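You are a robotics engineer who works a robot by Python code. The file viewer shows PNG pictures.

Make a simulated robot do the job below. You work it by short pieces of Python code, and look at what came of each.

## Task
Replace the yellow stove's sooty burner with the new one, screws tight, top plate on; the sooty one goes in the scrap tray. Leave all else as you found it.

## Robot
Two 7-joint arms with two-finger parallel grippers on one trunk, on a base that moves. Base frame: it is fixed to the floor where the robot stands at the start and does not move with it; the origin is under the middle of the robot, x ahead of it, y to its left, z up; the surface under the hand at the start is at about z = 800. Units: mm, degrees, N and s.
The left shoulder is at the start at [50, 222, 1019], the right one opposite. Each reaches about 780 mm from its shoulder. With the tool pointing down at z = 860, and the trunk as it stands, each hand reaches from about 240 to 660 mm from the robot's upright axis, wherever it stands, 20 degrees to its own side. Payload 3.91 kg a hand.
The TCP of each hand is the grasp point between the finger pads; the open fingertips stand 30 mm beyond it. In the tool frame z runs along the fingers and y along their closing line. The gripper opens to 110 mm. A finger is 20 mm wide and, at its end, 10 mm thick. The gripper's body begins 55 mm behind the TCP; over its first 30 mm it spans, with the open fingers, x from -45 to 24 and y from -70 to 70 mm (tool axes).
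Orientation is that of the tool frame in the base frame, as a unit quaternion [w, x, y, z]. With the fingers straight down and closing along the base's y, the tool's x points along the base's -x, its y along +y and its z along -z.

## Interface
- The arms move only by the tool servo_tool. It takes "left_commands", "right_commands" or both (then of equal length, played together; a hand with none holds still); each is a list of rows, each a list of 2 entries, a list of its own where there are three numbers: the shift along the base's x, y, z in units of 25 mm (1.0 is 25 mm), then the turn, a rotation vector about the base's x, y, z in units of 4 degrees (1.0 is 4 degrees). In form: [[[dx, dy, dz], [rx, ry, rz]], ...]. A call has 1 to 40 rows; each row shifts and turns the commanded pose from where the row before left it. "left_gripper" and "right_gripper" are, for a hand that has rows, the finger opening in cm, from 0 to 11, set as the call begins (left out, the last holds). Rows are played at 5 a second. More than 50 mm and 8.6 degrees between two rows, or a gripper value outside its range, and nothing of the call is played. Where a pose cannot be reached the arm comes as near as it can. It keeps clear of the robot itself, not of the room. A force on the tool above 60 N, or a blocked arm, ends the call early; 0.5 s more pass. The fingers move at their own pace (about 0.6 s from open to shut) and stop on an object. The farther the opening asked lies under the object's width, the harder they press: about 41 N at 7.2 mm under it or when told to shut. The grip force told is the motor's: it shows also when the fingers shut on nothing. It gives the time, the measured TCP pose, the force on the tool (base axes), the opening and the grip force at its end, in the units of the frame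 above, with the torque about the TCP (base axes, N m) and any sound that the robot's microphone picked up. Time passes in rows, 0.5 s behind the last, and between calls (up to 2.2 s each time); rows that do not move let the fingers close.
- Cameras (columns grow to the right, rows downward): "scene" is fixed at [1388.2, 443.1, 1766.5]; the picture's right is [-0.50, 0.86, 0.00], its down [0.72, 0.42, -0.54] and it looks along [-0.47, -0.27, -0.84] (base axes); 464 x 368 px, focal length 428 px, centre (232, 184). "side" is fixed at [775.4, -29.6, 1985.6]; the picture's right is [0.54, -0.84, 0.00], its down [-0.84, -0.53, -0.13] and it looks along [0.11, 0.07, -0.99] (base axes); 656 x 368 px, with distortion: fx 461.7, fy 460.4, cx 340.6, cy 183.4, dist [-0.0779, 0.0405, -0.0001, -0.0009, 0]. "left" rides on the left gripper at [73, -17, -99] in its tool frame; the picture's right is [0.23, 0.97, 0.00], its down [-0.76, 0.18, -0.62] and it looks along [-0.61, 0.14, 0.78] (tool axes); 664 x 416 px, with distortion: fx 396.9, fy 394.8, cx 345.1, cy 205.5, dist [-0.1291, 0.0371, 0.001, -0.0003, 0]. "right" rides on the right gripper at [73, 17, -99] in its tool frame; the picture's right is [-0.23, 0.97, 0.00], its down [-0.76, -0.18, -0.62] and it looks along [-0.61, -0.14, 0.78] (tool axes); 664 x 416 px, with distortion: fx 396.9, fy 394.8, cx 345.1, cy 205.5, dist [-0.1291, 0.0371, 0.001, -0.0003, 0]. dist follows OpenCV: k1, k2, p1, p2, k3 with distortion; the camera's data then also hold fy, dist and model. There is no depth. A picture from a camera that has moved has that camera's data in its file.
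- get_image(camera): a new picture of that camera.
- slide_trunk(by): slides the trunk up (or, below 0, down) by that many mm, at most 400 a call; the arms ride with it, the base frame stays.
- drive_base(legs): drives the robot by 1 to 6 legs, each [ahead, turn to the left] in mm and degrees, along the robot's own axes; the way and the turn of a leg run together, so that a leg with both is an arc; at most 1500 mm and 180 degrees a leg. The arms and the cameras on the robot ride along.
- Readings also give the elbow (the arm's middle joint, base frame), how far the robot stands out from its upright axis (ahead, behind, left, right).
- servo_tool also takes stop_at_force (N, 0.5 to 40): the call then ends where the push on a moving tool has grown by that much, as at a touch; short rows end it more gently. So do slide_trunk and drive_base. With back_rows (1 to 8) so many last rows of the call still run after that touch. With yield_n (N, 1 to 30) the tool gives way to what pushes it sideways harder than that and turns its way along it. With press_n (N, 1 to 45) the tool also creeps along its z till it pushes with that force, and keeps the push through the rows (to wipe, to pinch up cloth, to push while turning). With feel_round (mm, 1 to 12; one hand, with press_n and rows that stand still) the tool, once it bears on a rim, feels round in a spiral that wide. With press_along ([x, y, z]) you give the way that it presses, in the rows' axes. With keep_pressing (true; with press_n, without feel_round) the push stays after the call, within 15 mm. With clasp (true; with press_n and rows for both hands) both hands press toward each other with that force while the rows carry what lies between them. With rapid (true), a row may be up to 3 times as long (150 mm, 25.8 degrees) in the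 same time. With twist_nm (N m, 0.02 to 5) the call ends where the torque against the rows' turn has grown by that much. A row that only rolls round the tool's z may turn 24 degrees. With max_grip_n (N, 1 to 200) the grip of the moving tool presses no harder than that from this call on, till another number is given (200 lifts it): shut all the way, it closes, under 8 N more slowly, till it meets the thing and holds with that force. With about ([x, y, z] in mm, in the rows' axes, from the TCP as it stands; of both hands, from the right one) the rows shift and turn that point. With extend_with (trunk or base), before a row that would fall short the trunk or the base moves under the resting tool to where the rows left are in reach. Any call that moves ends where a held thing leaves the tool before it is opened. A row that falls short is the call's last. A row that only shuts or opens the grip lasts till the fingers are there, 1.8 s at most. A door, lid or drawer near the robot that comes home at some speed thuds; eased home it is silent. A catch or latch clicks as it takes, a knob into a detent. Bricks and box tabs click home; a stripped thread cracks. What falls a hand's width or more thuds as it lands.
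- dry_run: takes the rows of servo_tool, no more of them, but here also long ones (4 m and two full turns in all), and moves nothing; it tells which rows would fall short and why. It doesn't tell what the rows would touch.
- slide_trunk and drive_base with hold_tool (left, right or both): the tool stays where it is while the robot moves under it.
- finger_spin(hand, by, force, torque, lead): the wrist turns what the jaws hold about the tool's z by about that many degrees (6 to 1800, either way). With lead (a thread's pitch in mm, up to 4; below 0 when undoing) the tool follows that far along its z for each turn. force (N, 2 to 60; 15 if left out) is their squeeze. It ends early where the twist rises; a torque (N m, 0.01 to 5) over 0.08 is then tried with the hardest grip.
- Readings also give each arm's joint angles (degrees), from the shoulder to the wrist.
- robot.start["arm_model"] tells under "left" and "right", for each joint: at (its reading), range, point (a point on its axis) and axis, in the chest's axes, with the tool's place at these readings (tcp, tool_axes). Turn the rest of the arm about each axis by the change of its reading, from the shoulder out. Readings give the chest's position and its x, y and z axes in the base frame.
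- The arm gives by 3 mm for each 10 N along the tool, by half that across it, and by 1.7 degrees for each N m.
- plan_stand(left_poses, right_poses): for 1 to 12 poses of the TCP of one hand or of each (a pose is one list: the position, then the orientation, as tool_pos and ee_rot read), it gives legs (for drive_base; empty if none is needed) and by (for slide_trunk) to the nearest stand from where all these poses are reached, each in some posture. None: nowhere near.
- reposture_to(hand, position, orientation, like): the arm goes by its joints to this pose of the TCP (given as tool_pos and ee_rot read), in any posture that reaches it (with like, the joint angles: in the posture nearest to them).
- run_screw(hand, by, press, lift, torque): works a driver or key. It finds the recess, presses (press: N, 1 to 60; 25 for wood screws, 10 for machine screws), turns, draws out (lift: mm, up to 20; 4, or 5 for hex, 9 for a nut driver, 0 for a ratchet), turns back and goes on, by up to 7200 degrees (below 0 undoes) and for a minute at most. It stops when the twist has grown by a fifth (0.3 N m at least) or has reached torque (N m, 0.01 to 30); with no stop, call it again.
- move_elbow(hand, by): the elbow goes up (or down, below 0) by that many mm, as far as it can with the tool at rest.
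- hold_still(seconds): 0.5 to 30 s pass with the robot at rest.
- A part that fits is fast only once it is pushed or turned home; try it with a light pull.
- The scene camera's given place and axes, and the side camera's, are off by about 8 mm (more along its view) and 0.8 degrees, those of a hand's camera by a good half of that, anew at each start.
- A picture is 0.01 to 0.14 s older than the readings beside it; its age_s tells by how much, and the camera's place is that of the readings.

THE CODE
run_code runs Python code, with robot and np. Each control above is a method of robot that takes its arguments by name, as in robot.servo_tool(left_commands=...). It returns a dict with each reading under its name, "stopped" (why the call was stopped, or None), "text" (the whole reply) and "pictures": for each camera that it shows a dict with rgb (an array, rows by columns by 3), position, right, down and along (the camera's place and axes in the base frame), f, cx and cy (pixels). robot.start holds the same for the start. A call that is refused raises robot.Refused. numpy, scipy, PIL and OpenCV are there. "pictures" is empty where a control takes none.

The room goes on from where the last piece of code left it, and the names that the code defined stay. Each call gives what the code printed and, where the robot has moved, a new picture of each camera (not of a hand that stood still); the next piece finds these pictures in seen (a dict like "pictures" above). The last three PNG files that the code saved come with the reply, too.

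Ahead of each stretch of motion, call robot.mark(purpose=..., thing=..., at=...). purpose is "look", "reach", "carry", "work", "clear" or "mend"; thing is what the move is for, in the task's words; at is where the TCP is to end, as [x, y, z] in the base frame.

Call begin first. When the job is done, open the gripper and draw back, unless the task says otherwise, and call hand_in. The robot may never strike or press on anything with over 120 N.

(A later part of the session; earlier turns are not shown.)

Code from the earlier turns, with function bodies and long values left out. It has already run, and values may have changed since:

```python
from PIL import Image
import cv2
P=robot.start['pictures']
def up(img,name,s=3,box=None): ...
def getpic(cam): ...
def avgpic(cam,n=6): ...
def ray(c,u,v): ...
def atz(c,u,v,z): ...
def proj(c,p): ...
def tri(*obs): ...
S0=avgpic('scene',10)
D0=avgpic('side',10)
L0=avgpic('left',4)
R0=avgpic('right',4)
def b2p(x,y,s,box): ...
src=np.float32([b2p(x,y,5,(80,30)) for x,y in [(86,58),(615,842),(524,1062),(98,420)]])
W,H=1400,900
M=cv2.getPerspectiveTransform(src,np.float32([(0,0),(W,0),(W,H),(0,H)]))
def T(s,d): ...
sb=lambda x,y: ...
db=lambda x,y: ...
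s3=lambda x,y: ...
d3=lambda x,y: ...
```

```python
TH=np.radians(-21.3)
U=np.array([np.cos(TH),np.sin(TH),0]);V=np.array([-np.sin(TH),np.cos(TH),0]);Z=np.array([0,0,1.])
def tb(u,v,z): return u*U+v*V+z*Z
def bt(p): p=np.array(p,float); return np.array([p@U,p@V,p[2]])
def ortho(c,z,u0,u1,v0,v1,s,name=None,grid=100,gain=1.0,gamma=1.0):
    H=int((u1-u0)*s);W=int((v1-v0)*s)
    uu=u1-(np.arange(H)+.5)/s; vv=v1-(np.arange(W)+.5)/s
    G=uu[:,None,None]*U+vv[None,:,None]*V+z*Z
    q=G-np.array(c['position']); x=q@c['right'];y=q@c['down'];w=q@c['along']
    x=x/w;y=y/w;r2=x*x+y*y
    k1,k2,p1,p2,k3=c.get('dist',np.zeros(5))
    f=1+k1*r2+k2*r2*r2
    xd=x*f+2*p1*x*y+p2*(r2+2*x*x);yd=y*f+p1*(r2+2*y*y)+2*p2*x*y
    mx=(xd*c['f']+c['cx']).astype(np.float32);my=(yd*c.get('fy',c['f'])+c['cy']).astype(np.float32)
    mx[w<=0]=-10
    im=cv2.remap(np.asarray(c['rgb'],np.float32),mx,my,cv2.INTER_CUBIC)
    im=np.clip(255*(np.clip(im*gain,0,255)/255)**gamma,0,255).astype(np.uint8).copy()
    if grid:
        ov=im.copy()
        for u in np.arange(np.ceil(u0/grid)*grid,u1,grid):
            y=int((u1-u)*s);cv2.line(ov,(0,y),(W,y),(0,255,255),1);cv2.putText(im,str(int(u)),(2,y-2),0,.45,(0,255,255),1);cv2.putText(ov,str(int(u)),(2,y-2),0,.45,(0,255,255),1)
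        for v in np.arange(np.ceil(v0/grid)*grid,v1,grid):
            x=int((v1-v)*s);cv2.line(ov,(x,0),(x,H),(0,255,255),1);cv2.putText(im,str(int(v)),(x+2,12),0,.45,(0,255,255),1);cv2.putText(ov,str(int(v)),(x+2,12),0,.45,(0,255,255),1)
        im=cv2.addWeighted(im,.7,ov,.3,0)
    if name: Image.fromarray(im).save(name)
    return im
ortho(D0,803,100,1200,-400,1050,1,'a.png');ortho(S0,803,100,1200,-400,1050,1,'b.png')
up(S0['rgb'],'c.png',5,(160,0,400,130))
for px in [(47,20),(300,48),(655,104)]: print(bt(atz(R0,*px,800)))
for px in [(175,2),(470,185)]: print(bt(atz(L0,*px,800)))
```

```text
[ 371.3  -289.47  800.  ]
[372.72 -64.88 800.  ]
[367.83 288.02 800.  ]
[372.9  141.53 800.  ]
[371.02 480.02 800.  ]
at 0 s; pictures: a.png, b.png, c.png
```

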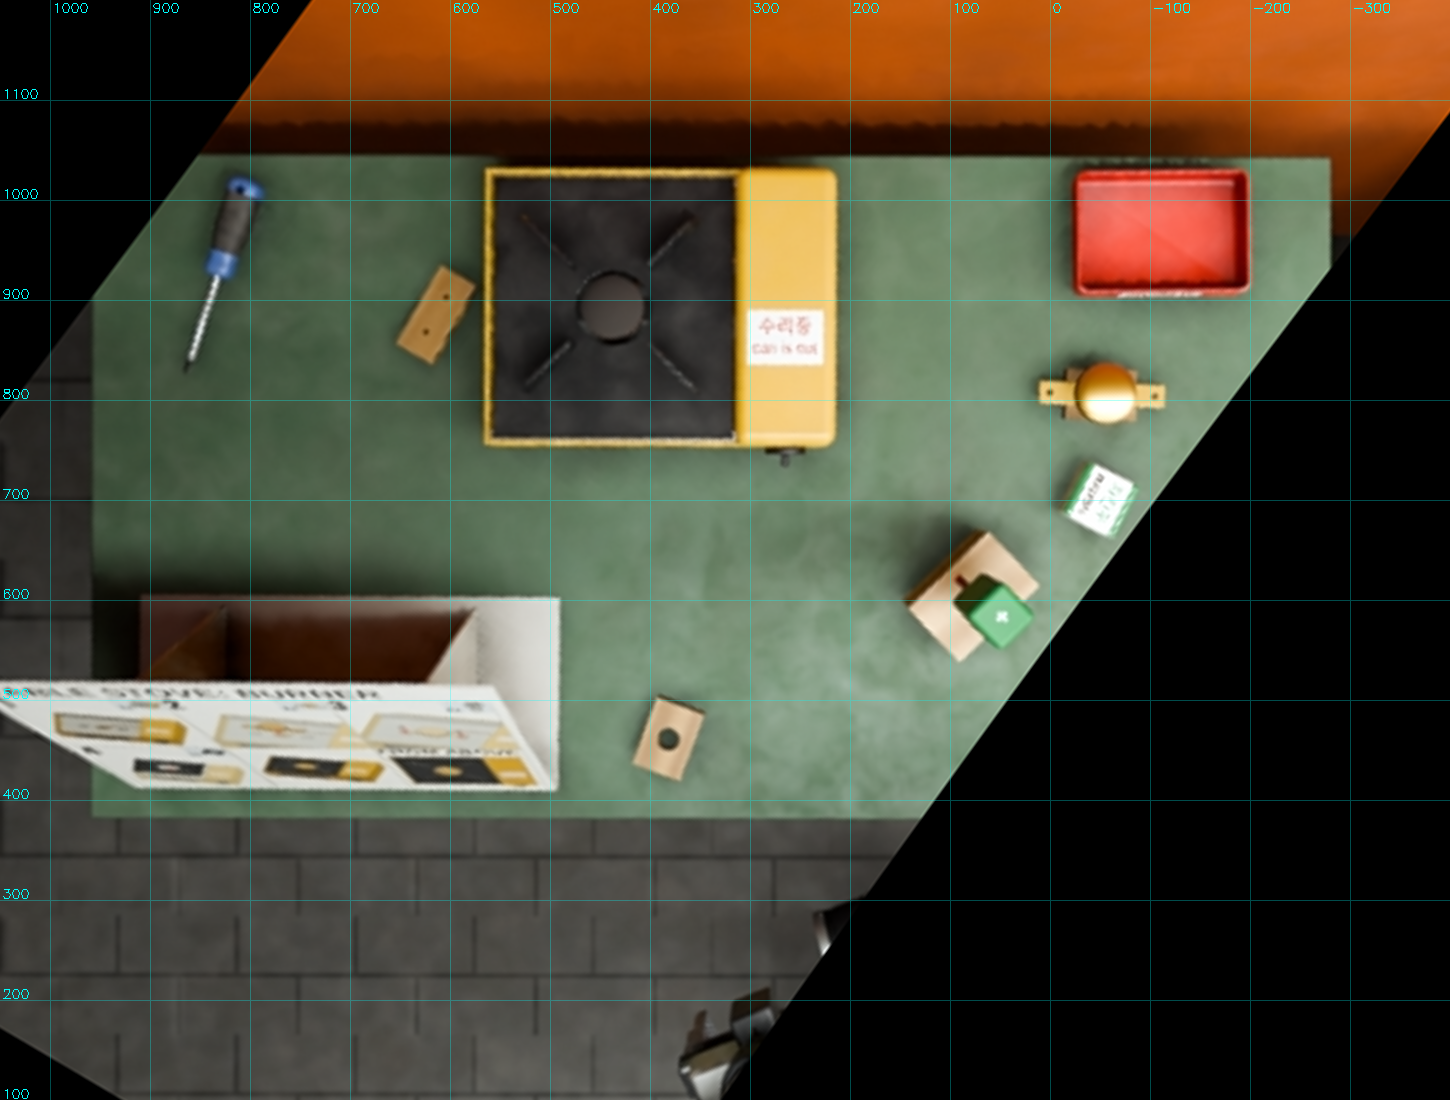

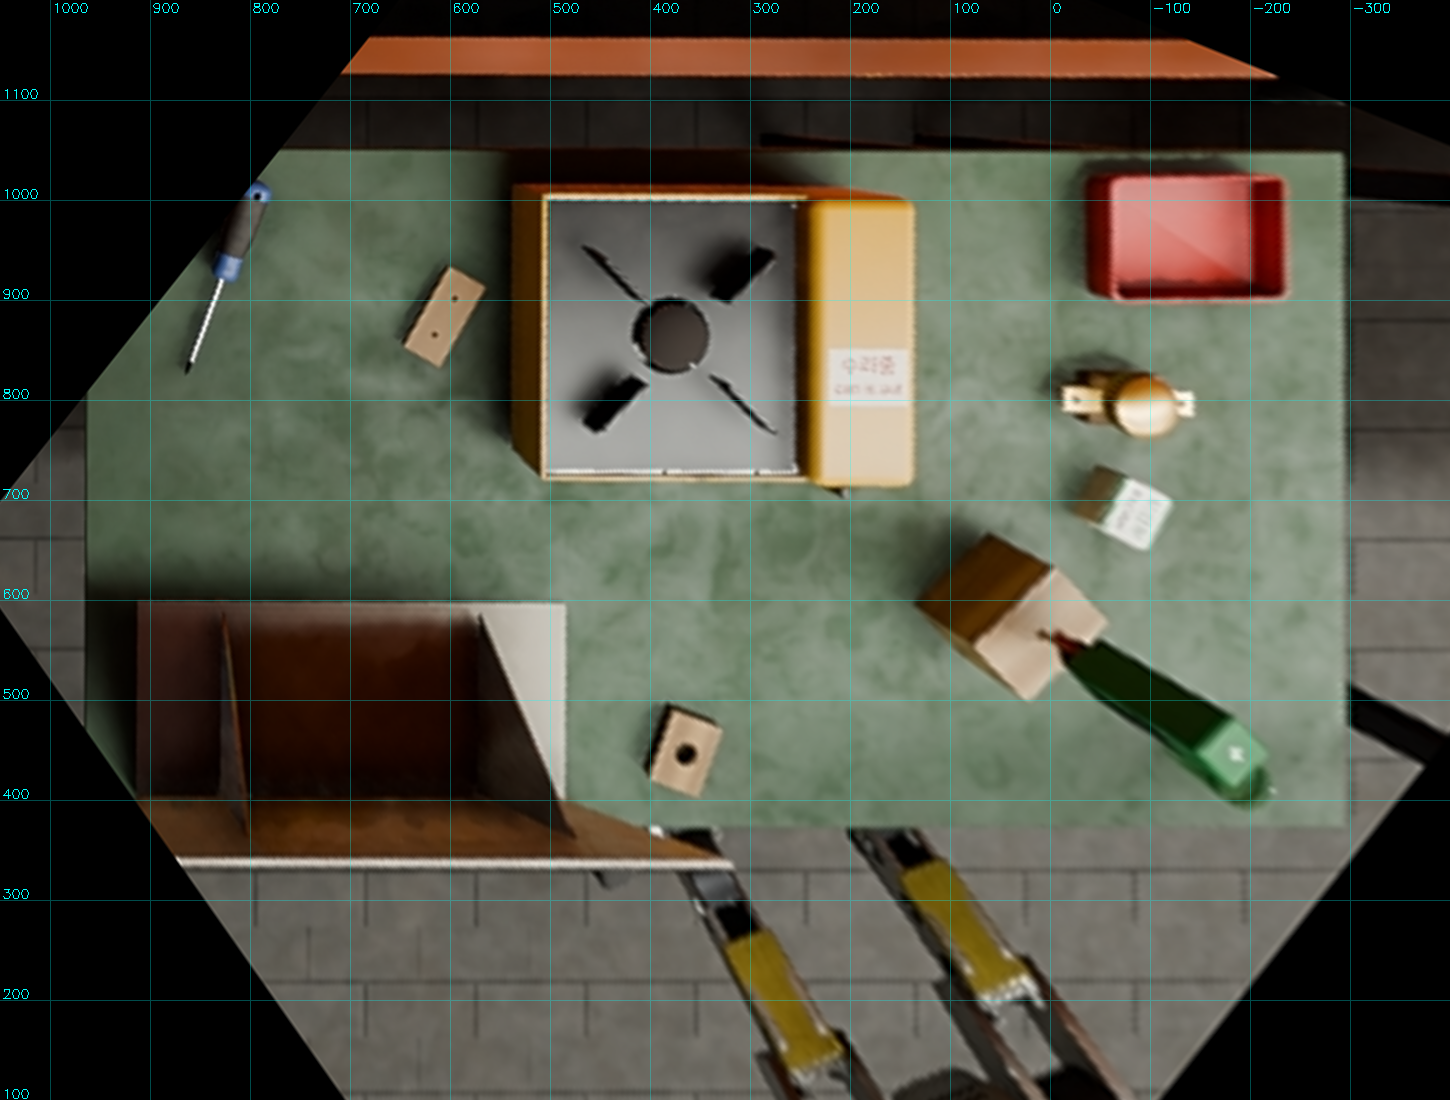

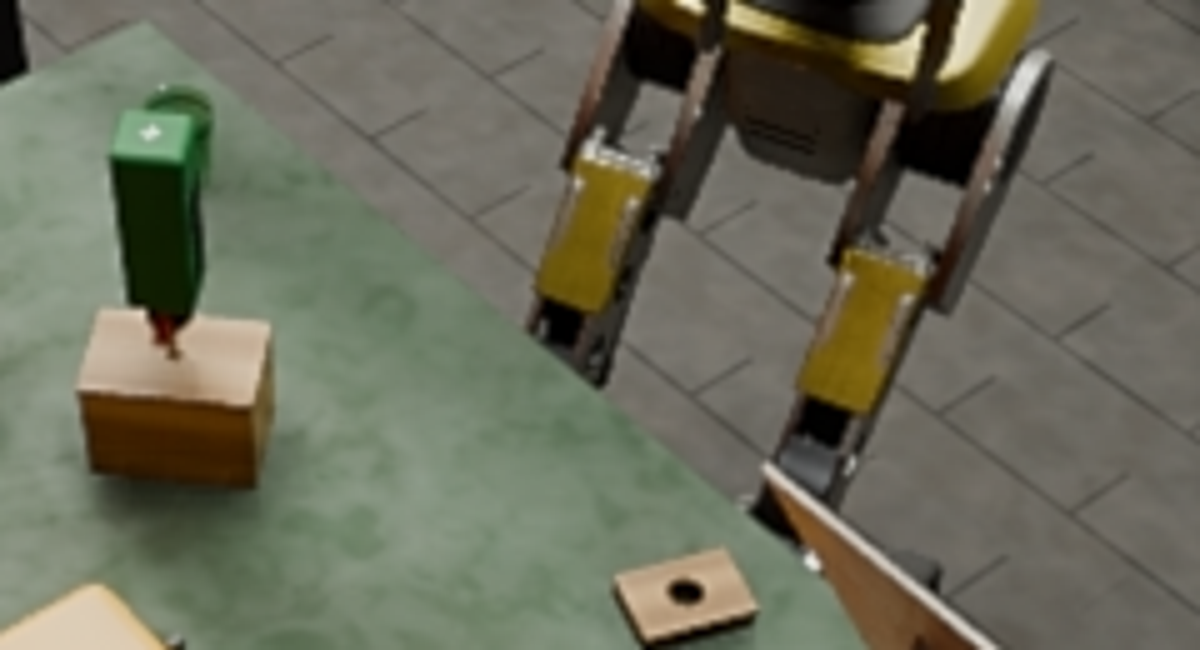

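```python
from scipy.spatial.transform import Rotation as Rot
def mirror(c):
    m=dict(c); F=np.array([1,-1,1.])
    for k in ['position','right','down','along']: m[k]=np.array(c[k])*F
    return m
cb=lambda x,y:b2p(x,y,5,(160,0))
for l,r in [((845,252),(652,178)),((925,272),(578,155)),((797,388),(605,311)),((872,412),(538,288)),((945,312),(563,170)),((822,425),(562,325))]:
    print(tri((S0,*cb(*l)),(mirror(S0),*cb(*r))))
R_DOWN=np.array([[-1,0,0],[0,1,0],[0,0,-1.]])
def Rz(a): return Rot.from_euler('z',a,degrees=True).as_matrix()
def Rd(yaw,tilt=0): # tilt>0: fingers lean ahead
    return Rz(yaw)@Rot.from_euler('y',-tilt,degrees=True).as_matrix()@R_DOWN
def q_of(R):
    q=Rot.from_matrix(R).as_quat(); return [float(q[3]),float(q[0]),float(q[1]),float(q[2])]
def R_of(q): return Rot.from_quat([q[1],q[2],q[3],q[0]]).as_matrix()
def pose(p,R): return [float(x) for x in p]+q_of(R)
for kw in [dict(right_poses=[pose(tb(884,424,900),Rd(-21))]),dict(left_poses=[pose(tb(884,424,900),Rd(-21))]),
           dict(left_poses=[pose(tb(884,474,1080),Rd(-21))],right_poses=[pose(tb(884,424,900),Rd(-21))]),
           dict(right_poses=[pose(tb(884,474,1080),Rd(-21)),pose(tb(900,600,1040),Rd(-21)),pose(tb(615,88,1030),Rd(22))])]:
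    try:
        r=robot.plan_stand(**kw); print({k:v for k,v in r.items() if k!='pictures'})
    except Exception as e: print('ERR',e)
up(L0['rgb'],'a.png',8,(0,120,120,280),)
up(255*(S0['rgb']/255)**.6,'b.png',12,(165,10,225,100))
up(255*(D0['rgb']/255)**.6,'c.png',14,(310,300,375,365))
```

```text
(array([ 11.21,  85.48, 634.61]), [1.4, 1.4])
(array([ 12.42, 150.97, 637.86]), [3.1, 3.1])
(array([ 71.3 ,  88.01, 540.89]), [1.2, 1.2])
(array([ 68.12, 151.72, 538.9 ]), [1.6, 1.6])
(array([ -5.09, 171.9 , 598.75]), [0.8, 0.8])
(array([ 86.04, 118.9 , 525.27]), [0.3, 0.3])
{'stopped': None, 'text': 'legs: [[0.0, 31.0], [437.3, 0.0], [0.0, -1.0]]\nby: -100.0', 'legs': [[0.0, 31.0], [437.3, 0.0], [0.0, -1.0]], 'by': -100.0}
{'stopped': None, 'text': 'legs: [[0.0, 21.8], [403.9, 0.0], [0.0, -81.8]]\nby: -100.0', 'legs': [[0.0, 21.8], [403.9, 0.0], [0.0, -81.8]], 'by': -100.0}
{'stopped': None, 'text': 'legs: None\nby: None', 'legs': None, 'by': None}
{'stopped': None, 'text': 'legs: [[0.0, 45.0], [424.3, 0.0], [0.0, 15.0]]\nby: 200.0', 'legs': [[0.0, 45.0], [424.3, 0.0], [0.0, 15.0]], 'by': 200.0}
at 0 s; pictures: scene, side, a.png, b.png, c.png
```

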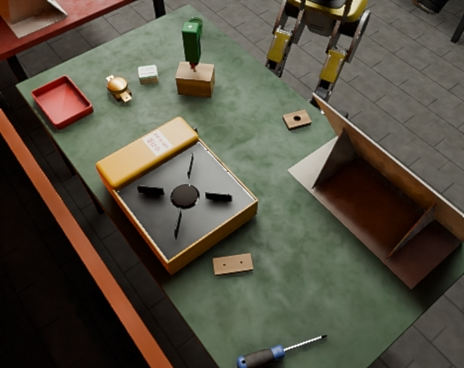

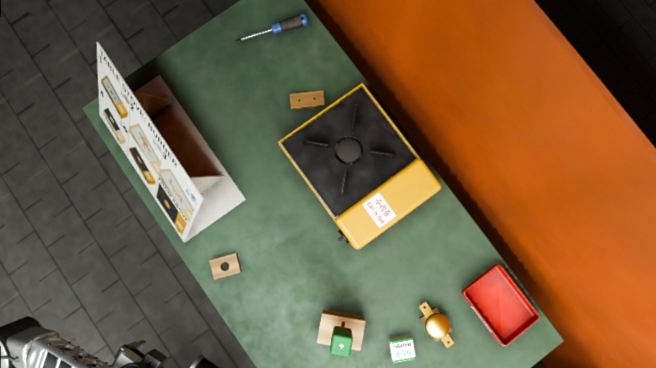

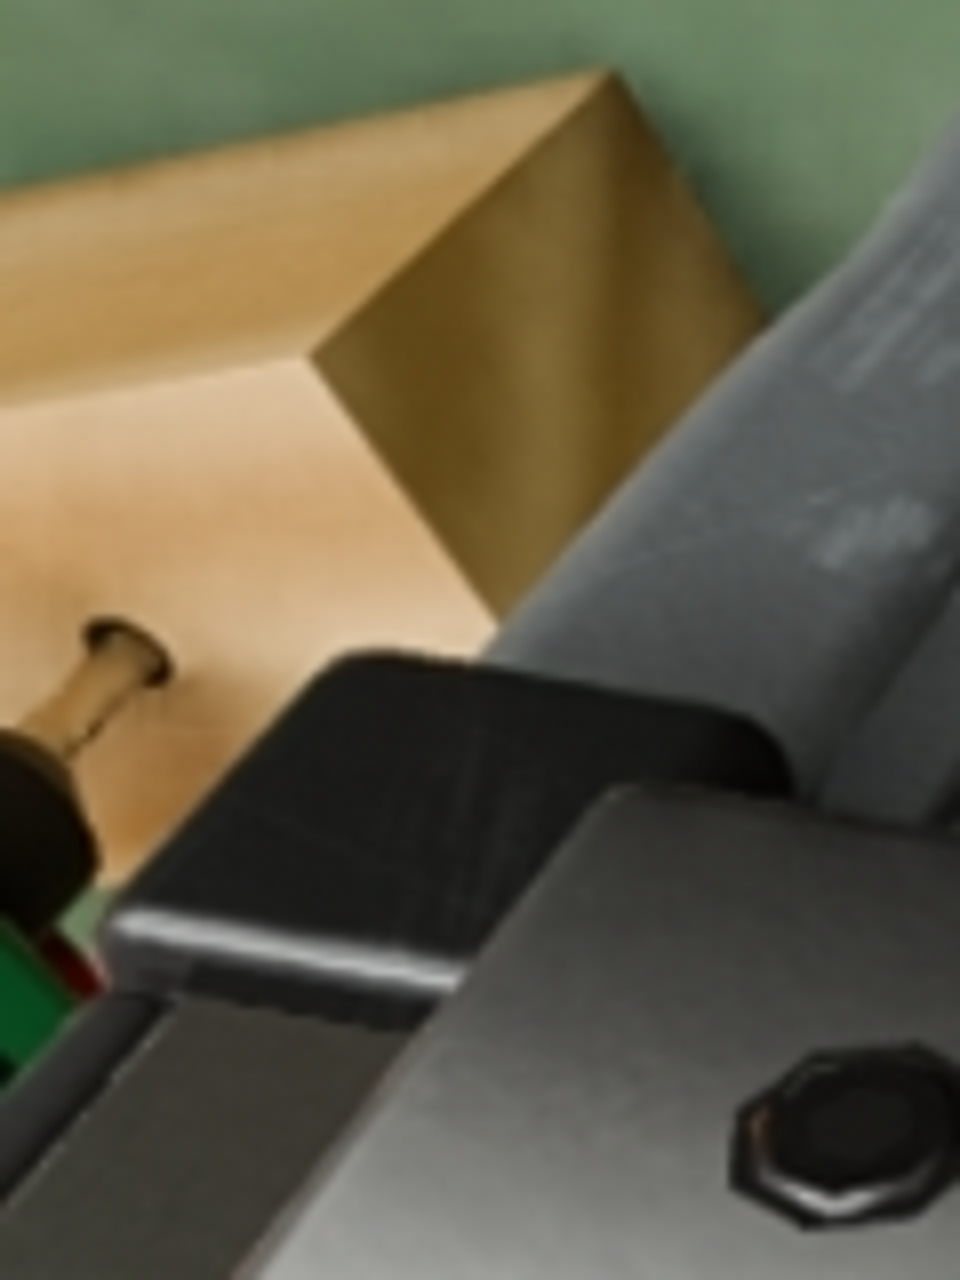

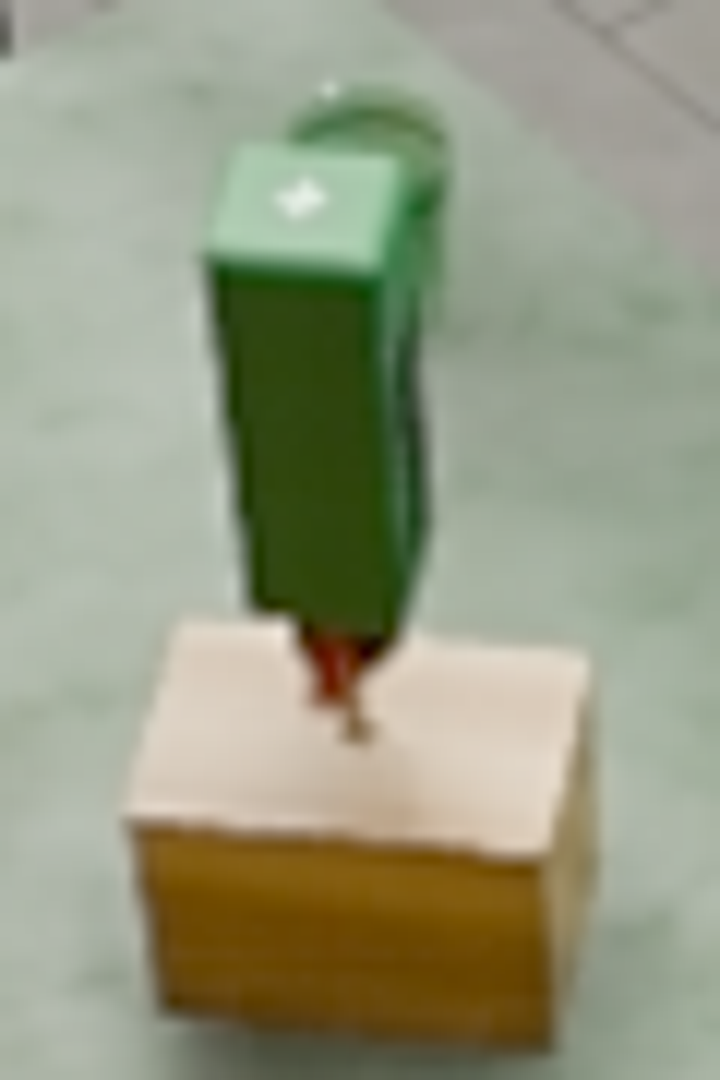

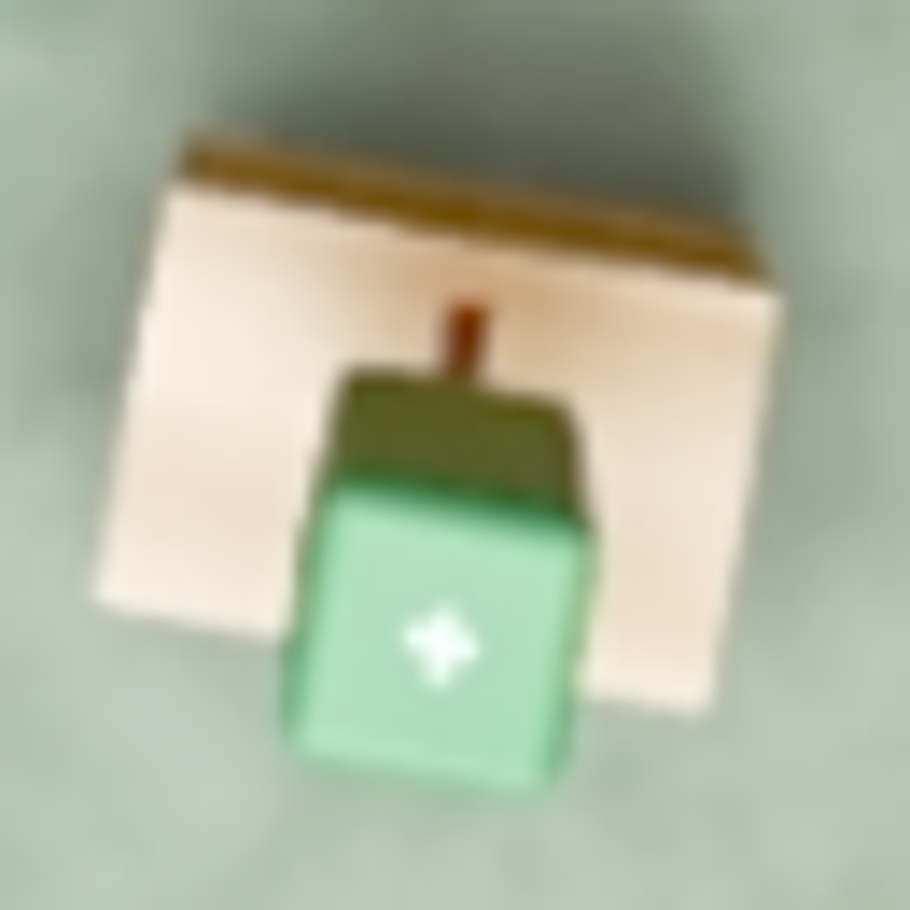

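```python
for l,r in [((975,108),(690,40)),((960,80),(700,15)),((850,180),(750,155)),((890,105),(718,55))]:
    print(tri((S0,*cb(*l)),(mirror(S0),*cb(*r))))
def stand_of(r,st=(2.2,-.7,0)):
    if r['legs'] is None: return None
    x,y,h=st
    for d,t in r['legs']:
        if abs(t)<1e-6: x+=d*np.cos(np.radians(h));y+=d*np.sin(np.radians(h))
        else:
            R=d/np.radians(t);x+=R*(np.sin(np.radians(h+t))-np.sin(np.radians(h)));y+=-R*(np.cos(np.radians(h+t))-np.cos(np.radians(h)))
        h+=t
    return bt([x,y,0])[:2],h,r.get('by')
for u in [850,900,950,1000,1100]:
    print(u,stand_of(robot.plan_stand(right_poses=[pose(tb(u,200,950),Rd(-21))])))
print(stand_of(robot.plan_stand(right_poses=[pose(tb(806,-46,900),Rd(-21)),pose(tb(884,424,900),Rd(-21))])))
print(stand_of(robot.plan_stand(left_poses=[pose(tb(884,474,1080),Rd(-21)),pose(tb(884,374,1080),Rd(-21)),pose(tb(900,600,1040),Rd(-21)),pose(tb(615,88,1030),Rd(22))])))
for u in [750,800,850,880,920]:
    print('both',u,stand_of(robot.plan_stand(left_poses=[pose(tb(u,420,1080),Rd(-21))],right_poses=[pose(tb(u,0,1080),Rd(-21))])))
AM=robot.start['arm_model']
def fk(hand,q,pts=False):
    m=AM[hand];R=np.eye(3);t=np.zeros(3);ps=[]
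    for i in range(7):
        a=np.array(m['axis'][i]);a=a/np.linalg.norm(a);p=np.array(m['point'][i])
        ps.append(R@p+t)
        Ri=Rot.from_rotvec(a*np.radians(q[i]-m['at'][i])).as_matrix()
        t=t+R@(p-Ri@p);R=R@Ri
    P=R@np.array(m['tcp'])+t;Rt=R@np.array(m['tool_axes']).T
    return (P,Rt,np.array(ps)) if pts else (P,Rt)
for e in [2,10,15,20,25,30,40,50,60]:
    q=list(AM['left']['at']);q[3]=e;P_,R_,ps=fk('left',q,True);print(e,np.linalg.norm(ps[5]-ps[1]))
```

```text
(array([-135.3 ,  122.26,  674.23]), [10.1, 10.1])
(array([-114.8 ,  109.6 ,  710.88]), [7.7, 7.7])
(array([-106.27,   44.18,  601.57]), [3.8, 3.8])
(array([-66.79,  72.67, 710.38]), [3.0, 3.0])
850 (array([297.22, 276.12]), 15.0, -100.0)
900 (array([297.22, 276.12]), 30.0, -100.0)
950 (array([297.22, 276.12]), 30.0, -100.0)
1000 (array([297.22, 276.12]), 30.0, -100.0)
1100 None
(array([297.22, 276.12]), 30.0, -100.0)
(array([172.85, 388.66]), -90.0, 200.0)
both 750 (array([227.17, 249.01]), -15.0, 200.0)
both 800 (array([227.17, 249.01]), -15.0, 200.0)
both 850 None
both 880 None
both 920 None
2 586.238017248291
10 586.8857497185866
15 585.8386272532687
20 583.6766269740642
25 580.4038677140451
30 576.0265845118652
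40 563.9938929619252
50 547.6702112790306
60 527.1798970626371
at 0 s; pictures: scene, side
```

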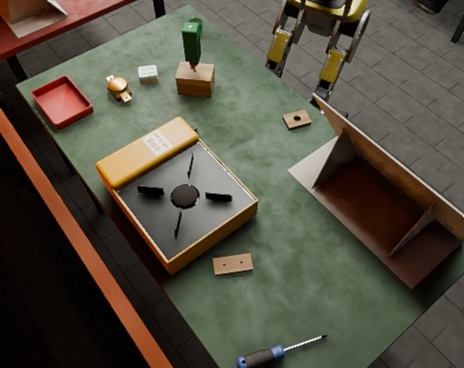

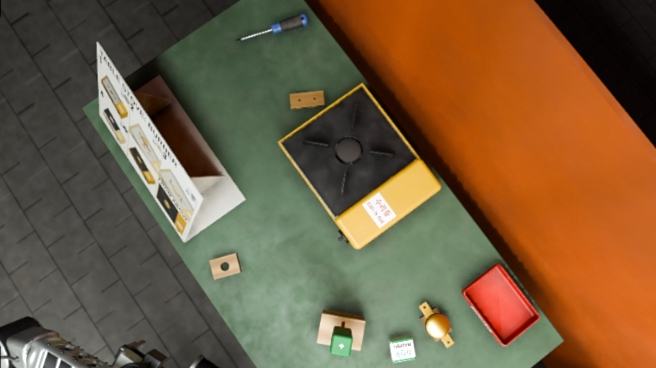

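```python
import time
t=time.time()
for z in [880,980,1080]:
  for vc in [100,210,300]:
    for u in [820,860,900]:
        print(z,vc,u,stand_of(robot.plan_stand(left_poses=[pose(tb(u,vc+210,z),Rd(-21))],right_poses=[pose(tb(u,vc-210,z),Rd(-21))])),round(time.time()-t))
        if time.time()-t>100: break
```

```text
880 100 820 (array([281.81, 109.12]), -15.0, -100.0) 1
880 100 860 None 1
880 100 900 None 2
880 210 820 (array([297.22, 276.12]), -14.999999999999996, -100.0) 2
880 210 860 None 3
880 210 900 None 3
880 300 820 (array([297.22, 276.12]), -14.999999999999996, -100.0) 4
880 300 860 None 5
880 300 900 None 6
980 100 820 None 6
980 100 860 None 7
980 100 900 None 7
980 210 820 None 8
980 210 860 None 9
980 210 900 None 9
980 300 820 None 10
980 300 860 None 10
980 300 900 None 11
1080 100 820 None 12
1080 100 860 None 12
1080 100 900 None 13
1080 210 820 None 13
1080 210 860 None 14
1080 210 900 None 14
1080 300 820 None 15
1080 300 860 None 16
1080 300 900 None 16
at 0 s; pictures: scene, side
```

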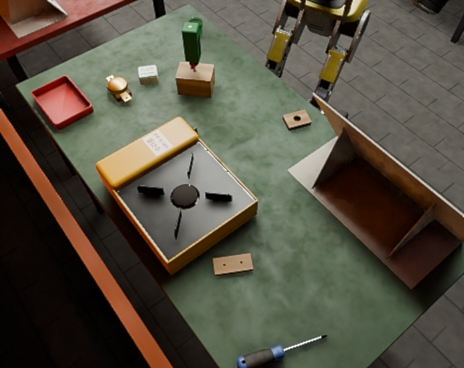

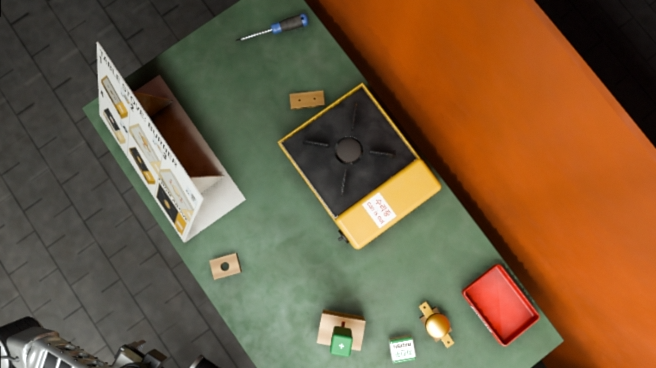

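```python
ST=dict(robot.start)
def show(r,hands=('left','right')):
    global ST
    ST.update({k:v for k,v in r.items() if k!='pictures'})
    print('t',r.get('time_s'),'stopped:',r.get('stopped'))
    for h in hands:
        if h+'_tool_pos' in r:
            R=R_of(r[h+'_ee_rot'])
            print(h,'pos',r[h+'_tool_pos'],'uv',bt(r[h+'_tool_pos']),'z',R[:,2].round(4).tolist(),'yaw %.1f'%np.degrees(np.arctan2(-R[0,1],R[1,1])),'F',r[h+'_ft_force'],'T',r[h+'_torque'],'w',r[h+'_gripper_width'],'g',r[h+'_grip_force'],'q',r[h+'_joint angles'],'elb',bt(r[h+'_elbow']))
    known=set(robot.start.keys())
    print('base',r.get('robot x, y, heading'),'chest',r.get('chest position'),{k:v for k,v in r.items() if k not in known})
robot.mark(purpose='reach',thing='top plate',at=[float(x) for x in tb(830,370,1000)])
r=robot.slide_trunk(by=170);show(r);print(r['text'])
S1=avgpic('scene',4);up(S1['rgb'],'a.png',5,(200,0,440,130))
```

```text
t 2.8 stopped: None
left pos [378.5, 138.1, 1222.2] uv [ 302.48  266.16 1222.2 ] z [0.002, 0.0, -1.0] yaw 0.1 F [0.0, -0.3, 0.6] T [0.0, 0.0, -0.01] w 110.0 g 0.1 q [110.3, 35.5, -71.9, 100.4, -66.4, 115.1, -107.1] elb [ 125.5   458.29 1279.8 ]
right pos [306.7, -152.3, 1219.8] uv [ 341.07  -30.49 1219.8 ] z [0.0, 0.0, -1.0] yaw -0.0 F [-0.3, 0.0, -0.3] T [0.0, -0.03, -0.01] w 110.0 g 0.1 q [110.3, 41.6, -65.7, 115.7, -57.0, 115.1, -94.9] elb [ 397.75 -282.41 1280.8 ]
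base [2.2, -0.7, -0.0] chest [1.0, 1.4, 1189.2] {}
time_s: 2.8
left_tool_pos: [378.5, 138.1, 1222.2]
left_ee_rot: [0.001, -0.001, 1.0, 0.0]
left_ft_force: [0.0, -0.3, 0.6]
left_torque: [0.0, 0.0, -0.01]
left_gripper_width: 110.0
left_grip_force: 0.1
left_joint angles: [110.3, 35.5, -71.9, 100.4, -66.4, 115.1, -107.1]
left_elbow: [283.4, 381.4, 1279.8]
right_tool_pos: [306.7, -152.3, 1219.8]
right_ee_rot: [0.0, 0.0, 1.0, 0.0]
right_ft_force: [-0.3, 0.0, -0.3]
right_torque: [0.0, -0.03, -0.01]
right_gripper_width: 110.0
right_grip_force: 0.1
right_joint angles: [110.3, 41.6, -65.7, 115.7, -57.0, 115.1, -94.9]
right_elbow: [268.0, -407.6, 1280.8]
trunk travel left (down, up): [-431.0, 51.0]
robot x, y, heading: [2.2, -0.7, -0.0]
stands out: [424.0, 293.0, 447.0, 474.0]
chest position: [1.0, 1.4, 1189.2]
chest axes: [[1.0, 0.0, -0.0001], [0.0, 1.0, 0.0], [0.0001, 0.0, 1.0]]
at 3 s; pictures: scene, right, left, side, a.png
```

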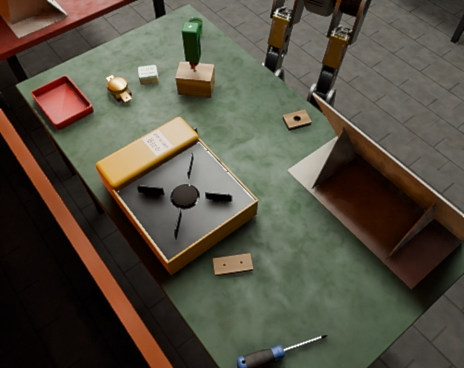

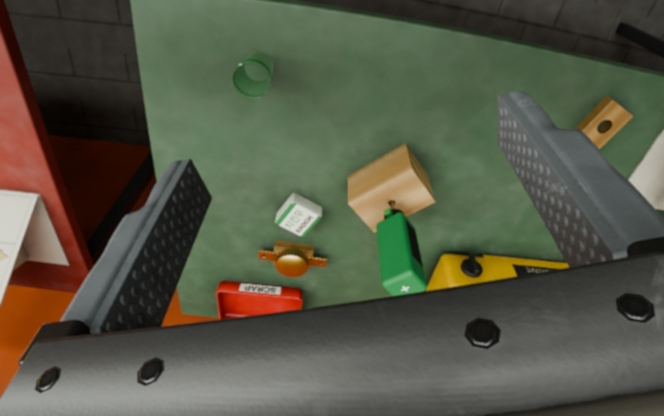

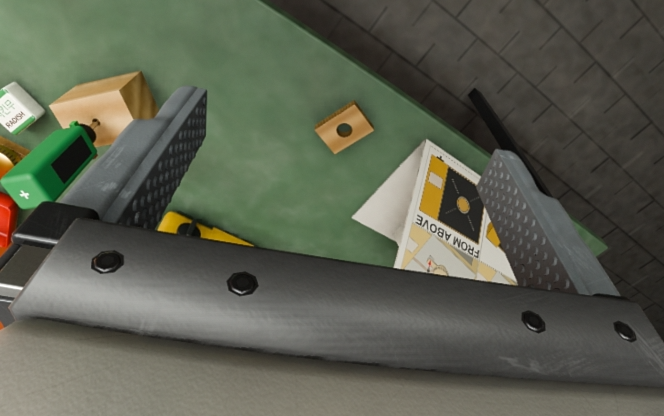

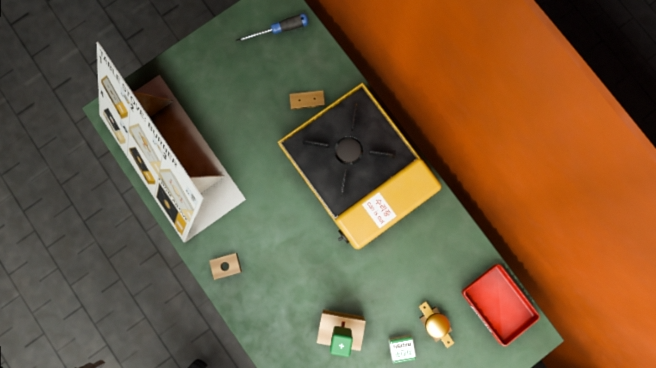

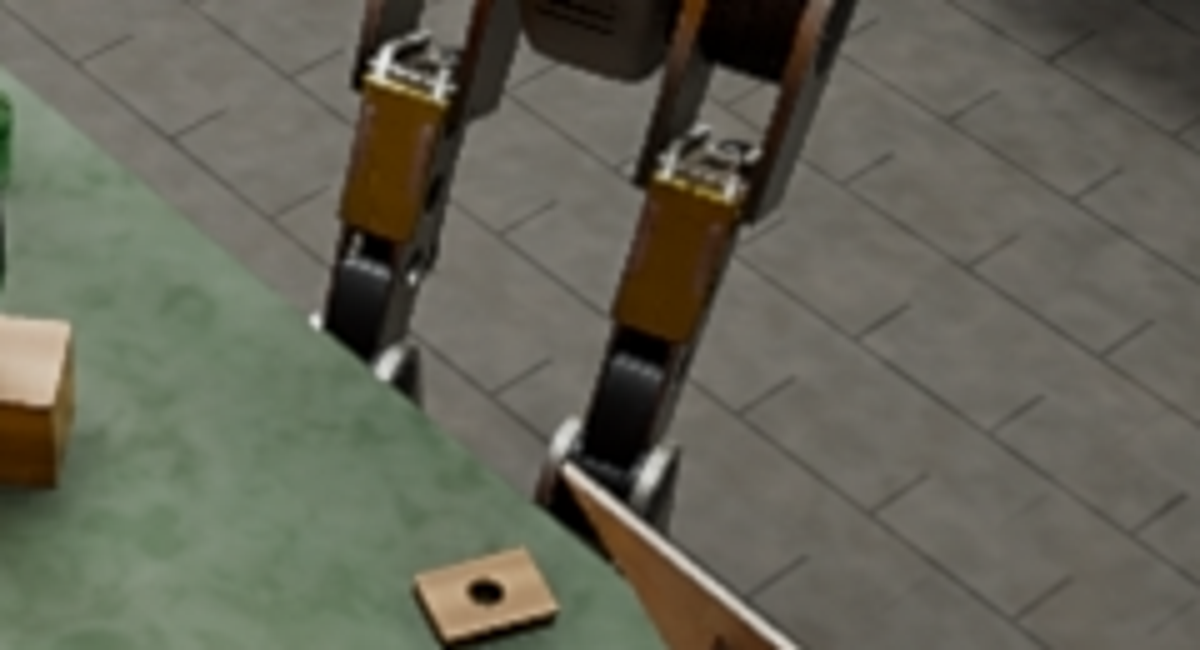

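```python
def handpic(h,n=4):
    rs=[robot.get_image(camera=h) for _ in range(n)]
    p=dict(rs[-1]['pictures'][h]); p['rgb']=np.mean([q['pictures'][h]['rgb'].astype(float) for q in rs],axis=0)
    p['hand']=h; p['tp']=np.array(ST[h+'_tool_pos']);p['tq']=ST[h+'_ee_rot']
    return p
for p,h in [(L0,'left'),(R0,'right')]:
    p['hand']=h;p['tp']=np.array(robot.start[h+'_tool_pos']);p['tq']=robot.start[h+'_ee_rot']
L1=handpic('left');R1=handpic('right')
for p in (L0,L1,R0,R1):
    Rt=R_of(p['tq']);print(p['hand'],Rt.T@(p['position']-p['tp']),(Rt.T@np.stack([p['right'],p['down'],p['along']],1)).T.round(4).tolist())
print(robot.get_image(camera='right')['text'])
cb=lambda x,y:b2p(x,y,5,(200,0))
for l,r in [((652,180),(447,103)),((742,198),(362,80)),((614,322),(408,240)),((693,343),(340,218)),((765,220),(355,85)),((637,365),(365,265)),((660,450),(316,320)),((568,425),(400,350)),((640,80),(545,55))]:
    print(tri((S1,*cb(*l)),(mirror(S1),*cb(*r))))
up(R1['rgb'],'a.png',5,(200,130,480,330));up(L1['rgb'],'b.png',6,(0,50,200,230));up(L1['rgb'],'c.png',5,(300,90,540,290))
```

```text
left [ 72.44 -17.85 -99.55] [[0.2262, 0.9741, -0.0003], [-0.7624, 0.1769, -0.6225], [-0.6062, 0.1409, 0.7827]]
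left [ 72.04 -15.96 -98.44] [[0.2255, 0.9743, -0.0004], [-0.7615, 0.176, -0.6239], [-0.6077, 0.1409, 0.7815]]
right [ 73.57  16.75 -97.9 ] [[-0.2295, 0.9733, -0.0001], [-0.7614, -0.1796, -0.6229], [-0.6062, -0.143, 0.7824]]
right [ 73.5  19.9 -99.7] [[-0.2279, 0.9736, -0.001], [-0.7622, -0.1791, -0.6221], [-0.6059, -0.1409, 0.7829]]
taken
(array([ 42.02,  86.1 , 724.11]), [1.6, 1.6])
(array([ 46.71, 155.47, 730.37]), [5.2, 5.2])
(array([ 76.19,  91.04, 615.72]), [1.8, 1.8])
(array([ 70.63, 154.02, 613.14]), [2.4, 2.4])
(array([ 23.52, 172.  , 703.39]), [3.3, 3.3])
(array([ 89.46, 119.9 , 591.52]), [1.1, 1.1])
(array([ 96.73, 156.63, 523.6 ]), [1.5, 1.5])
(array([ 97.18,  78.49, 519.97]), [3.5, 3.5])
(array([-32.82,  38.85, 742.14]), [2.4, 2.4])
at 3 s; pictures: a.png, b.png, c.png
```

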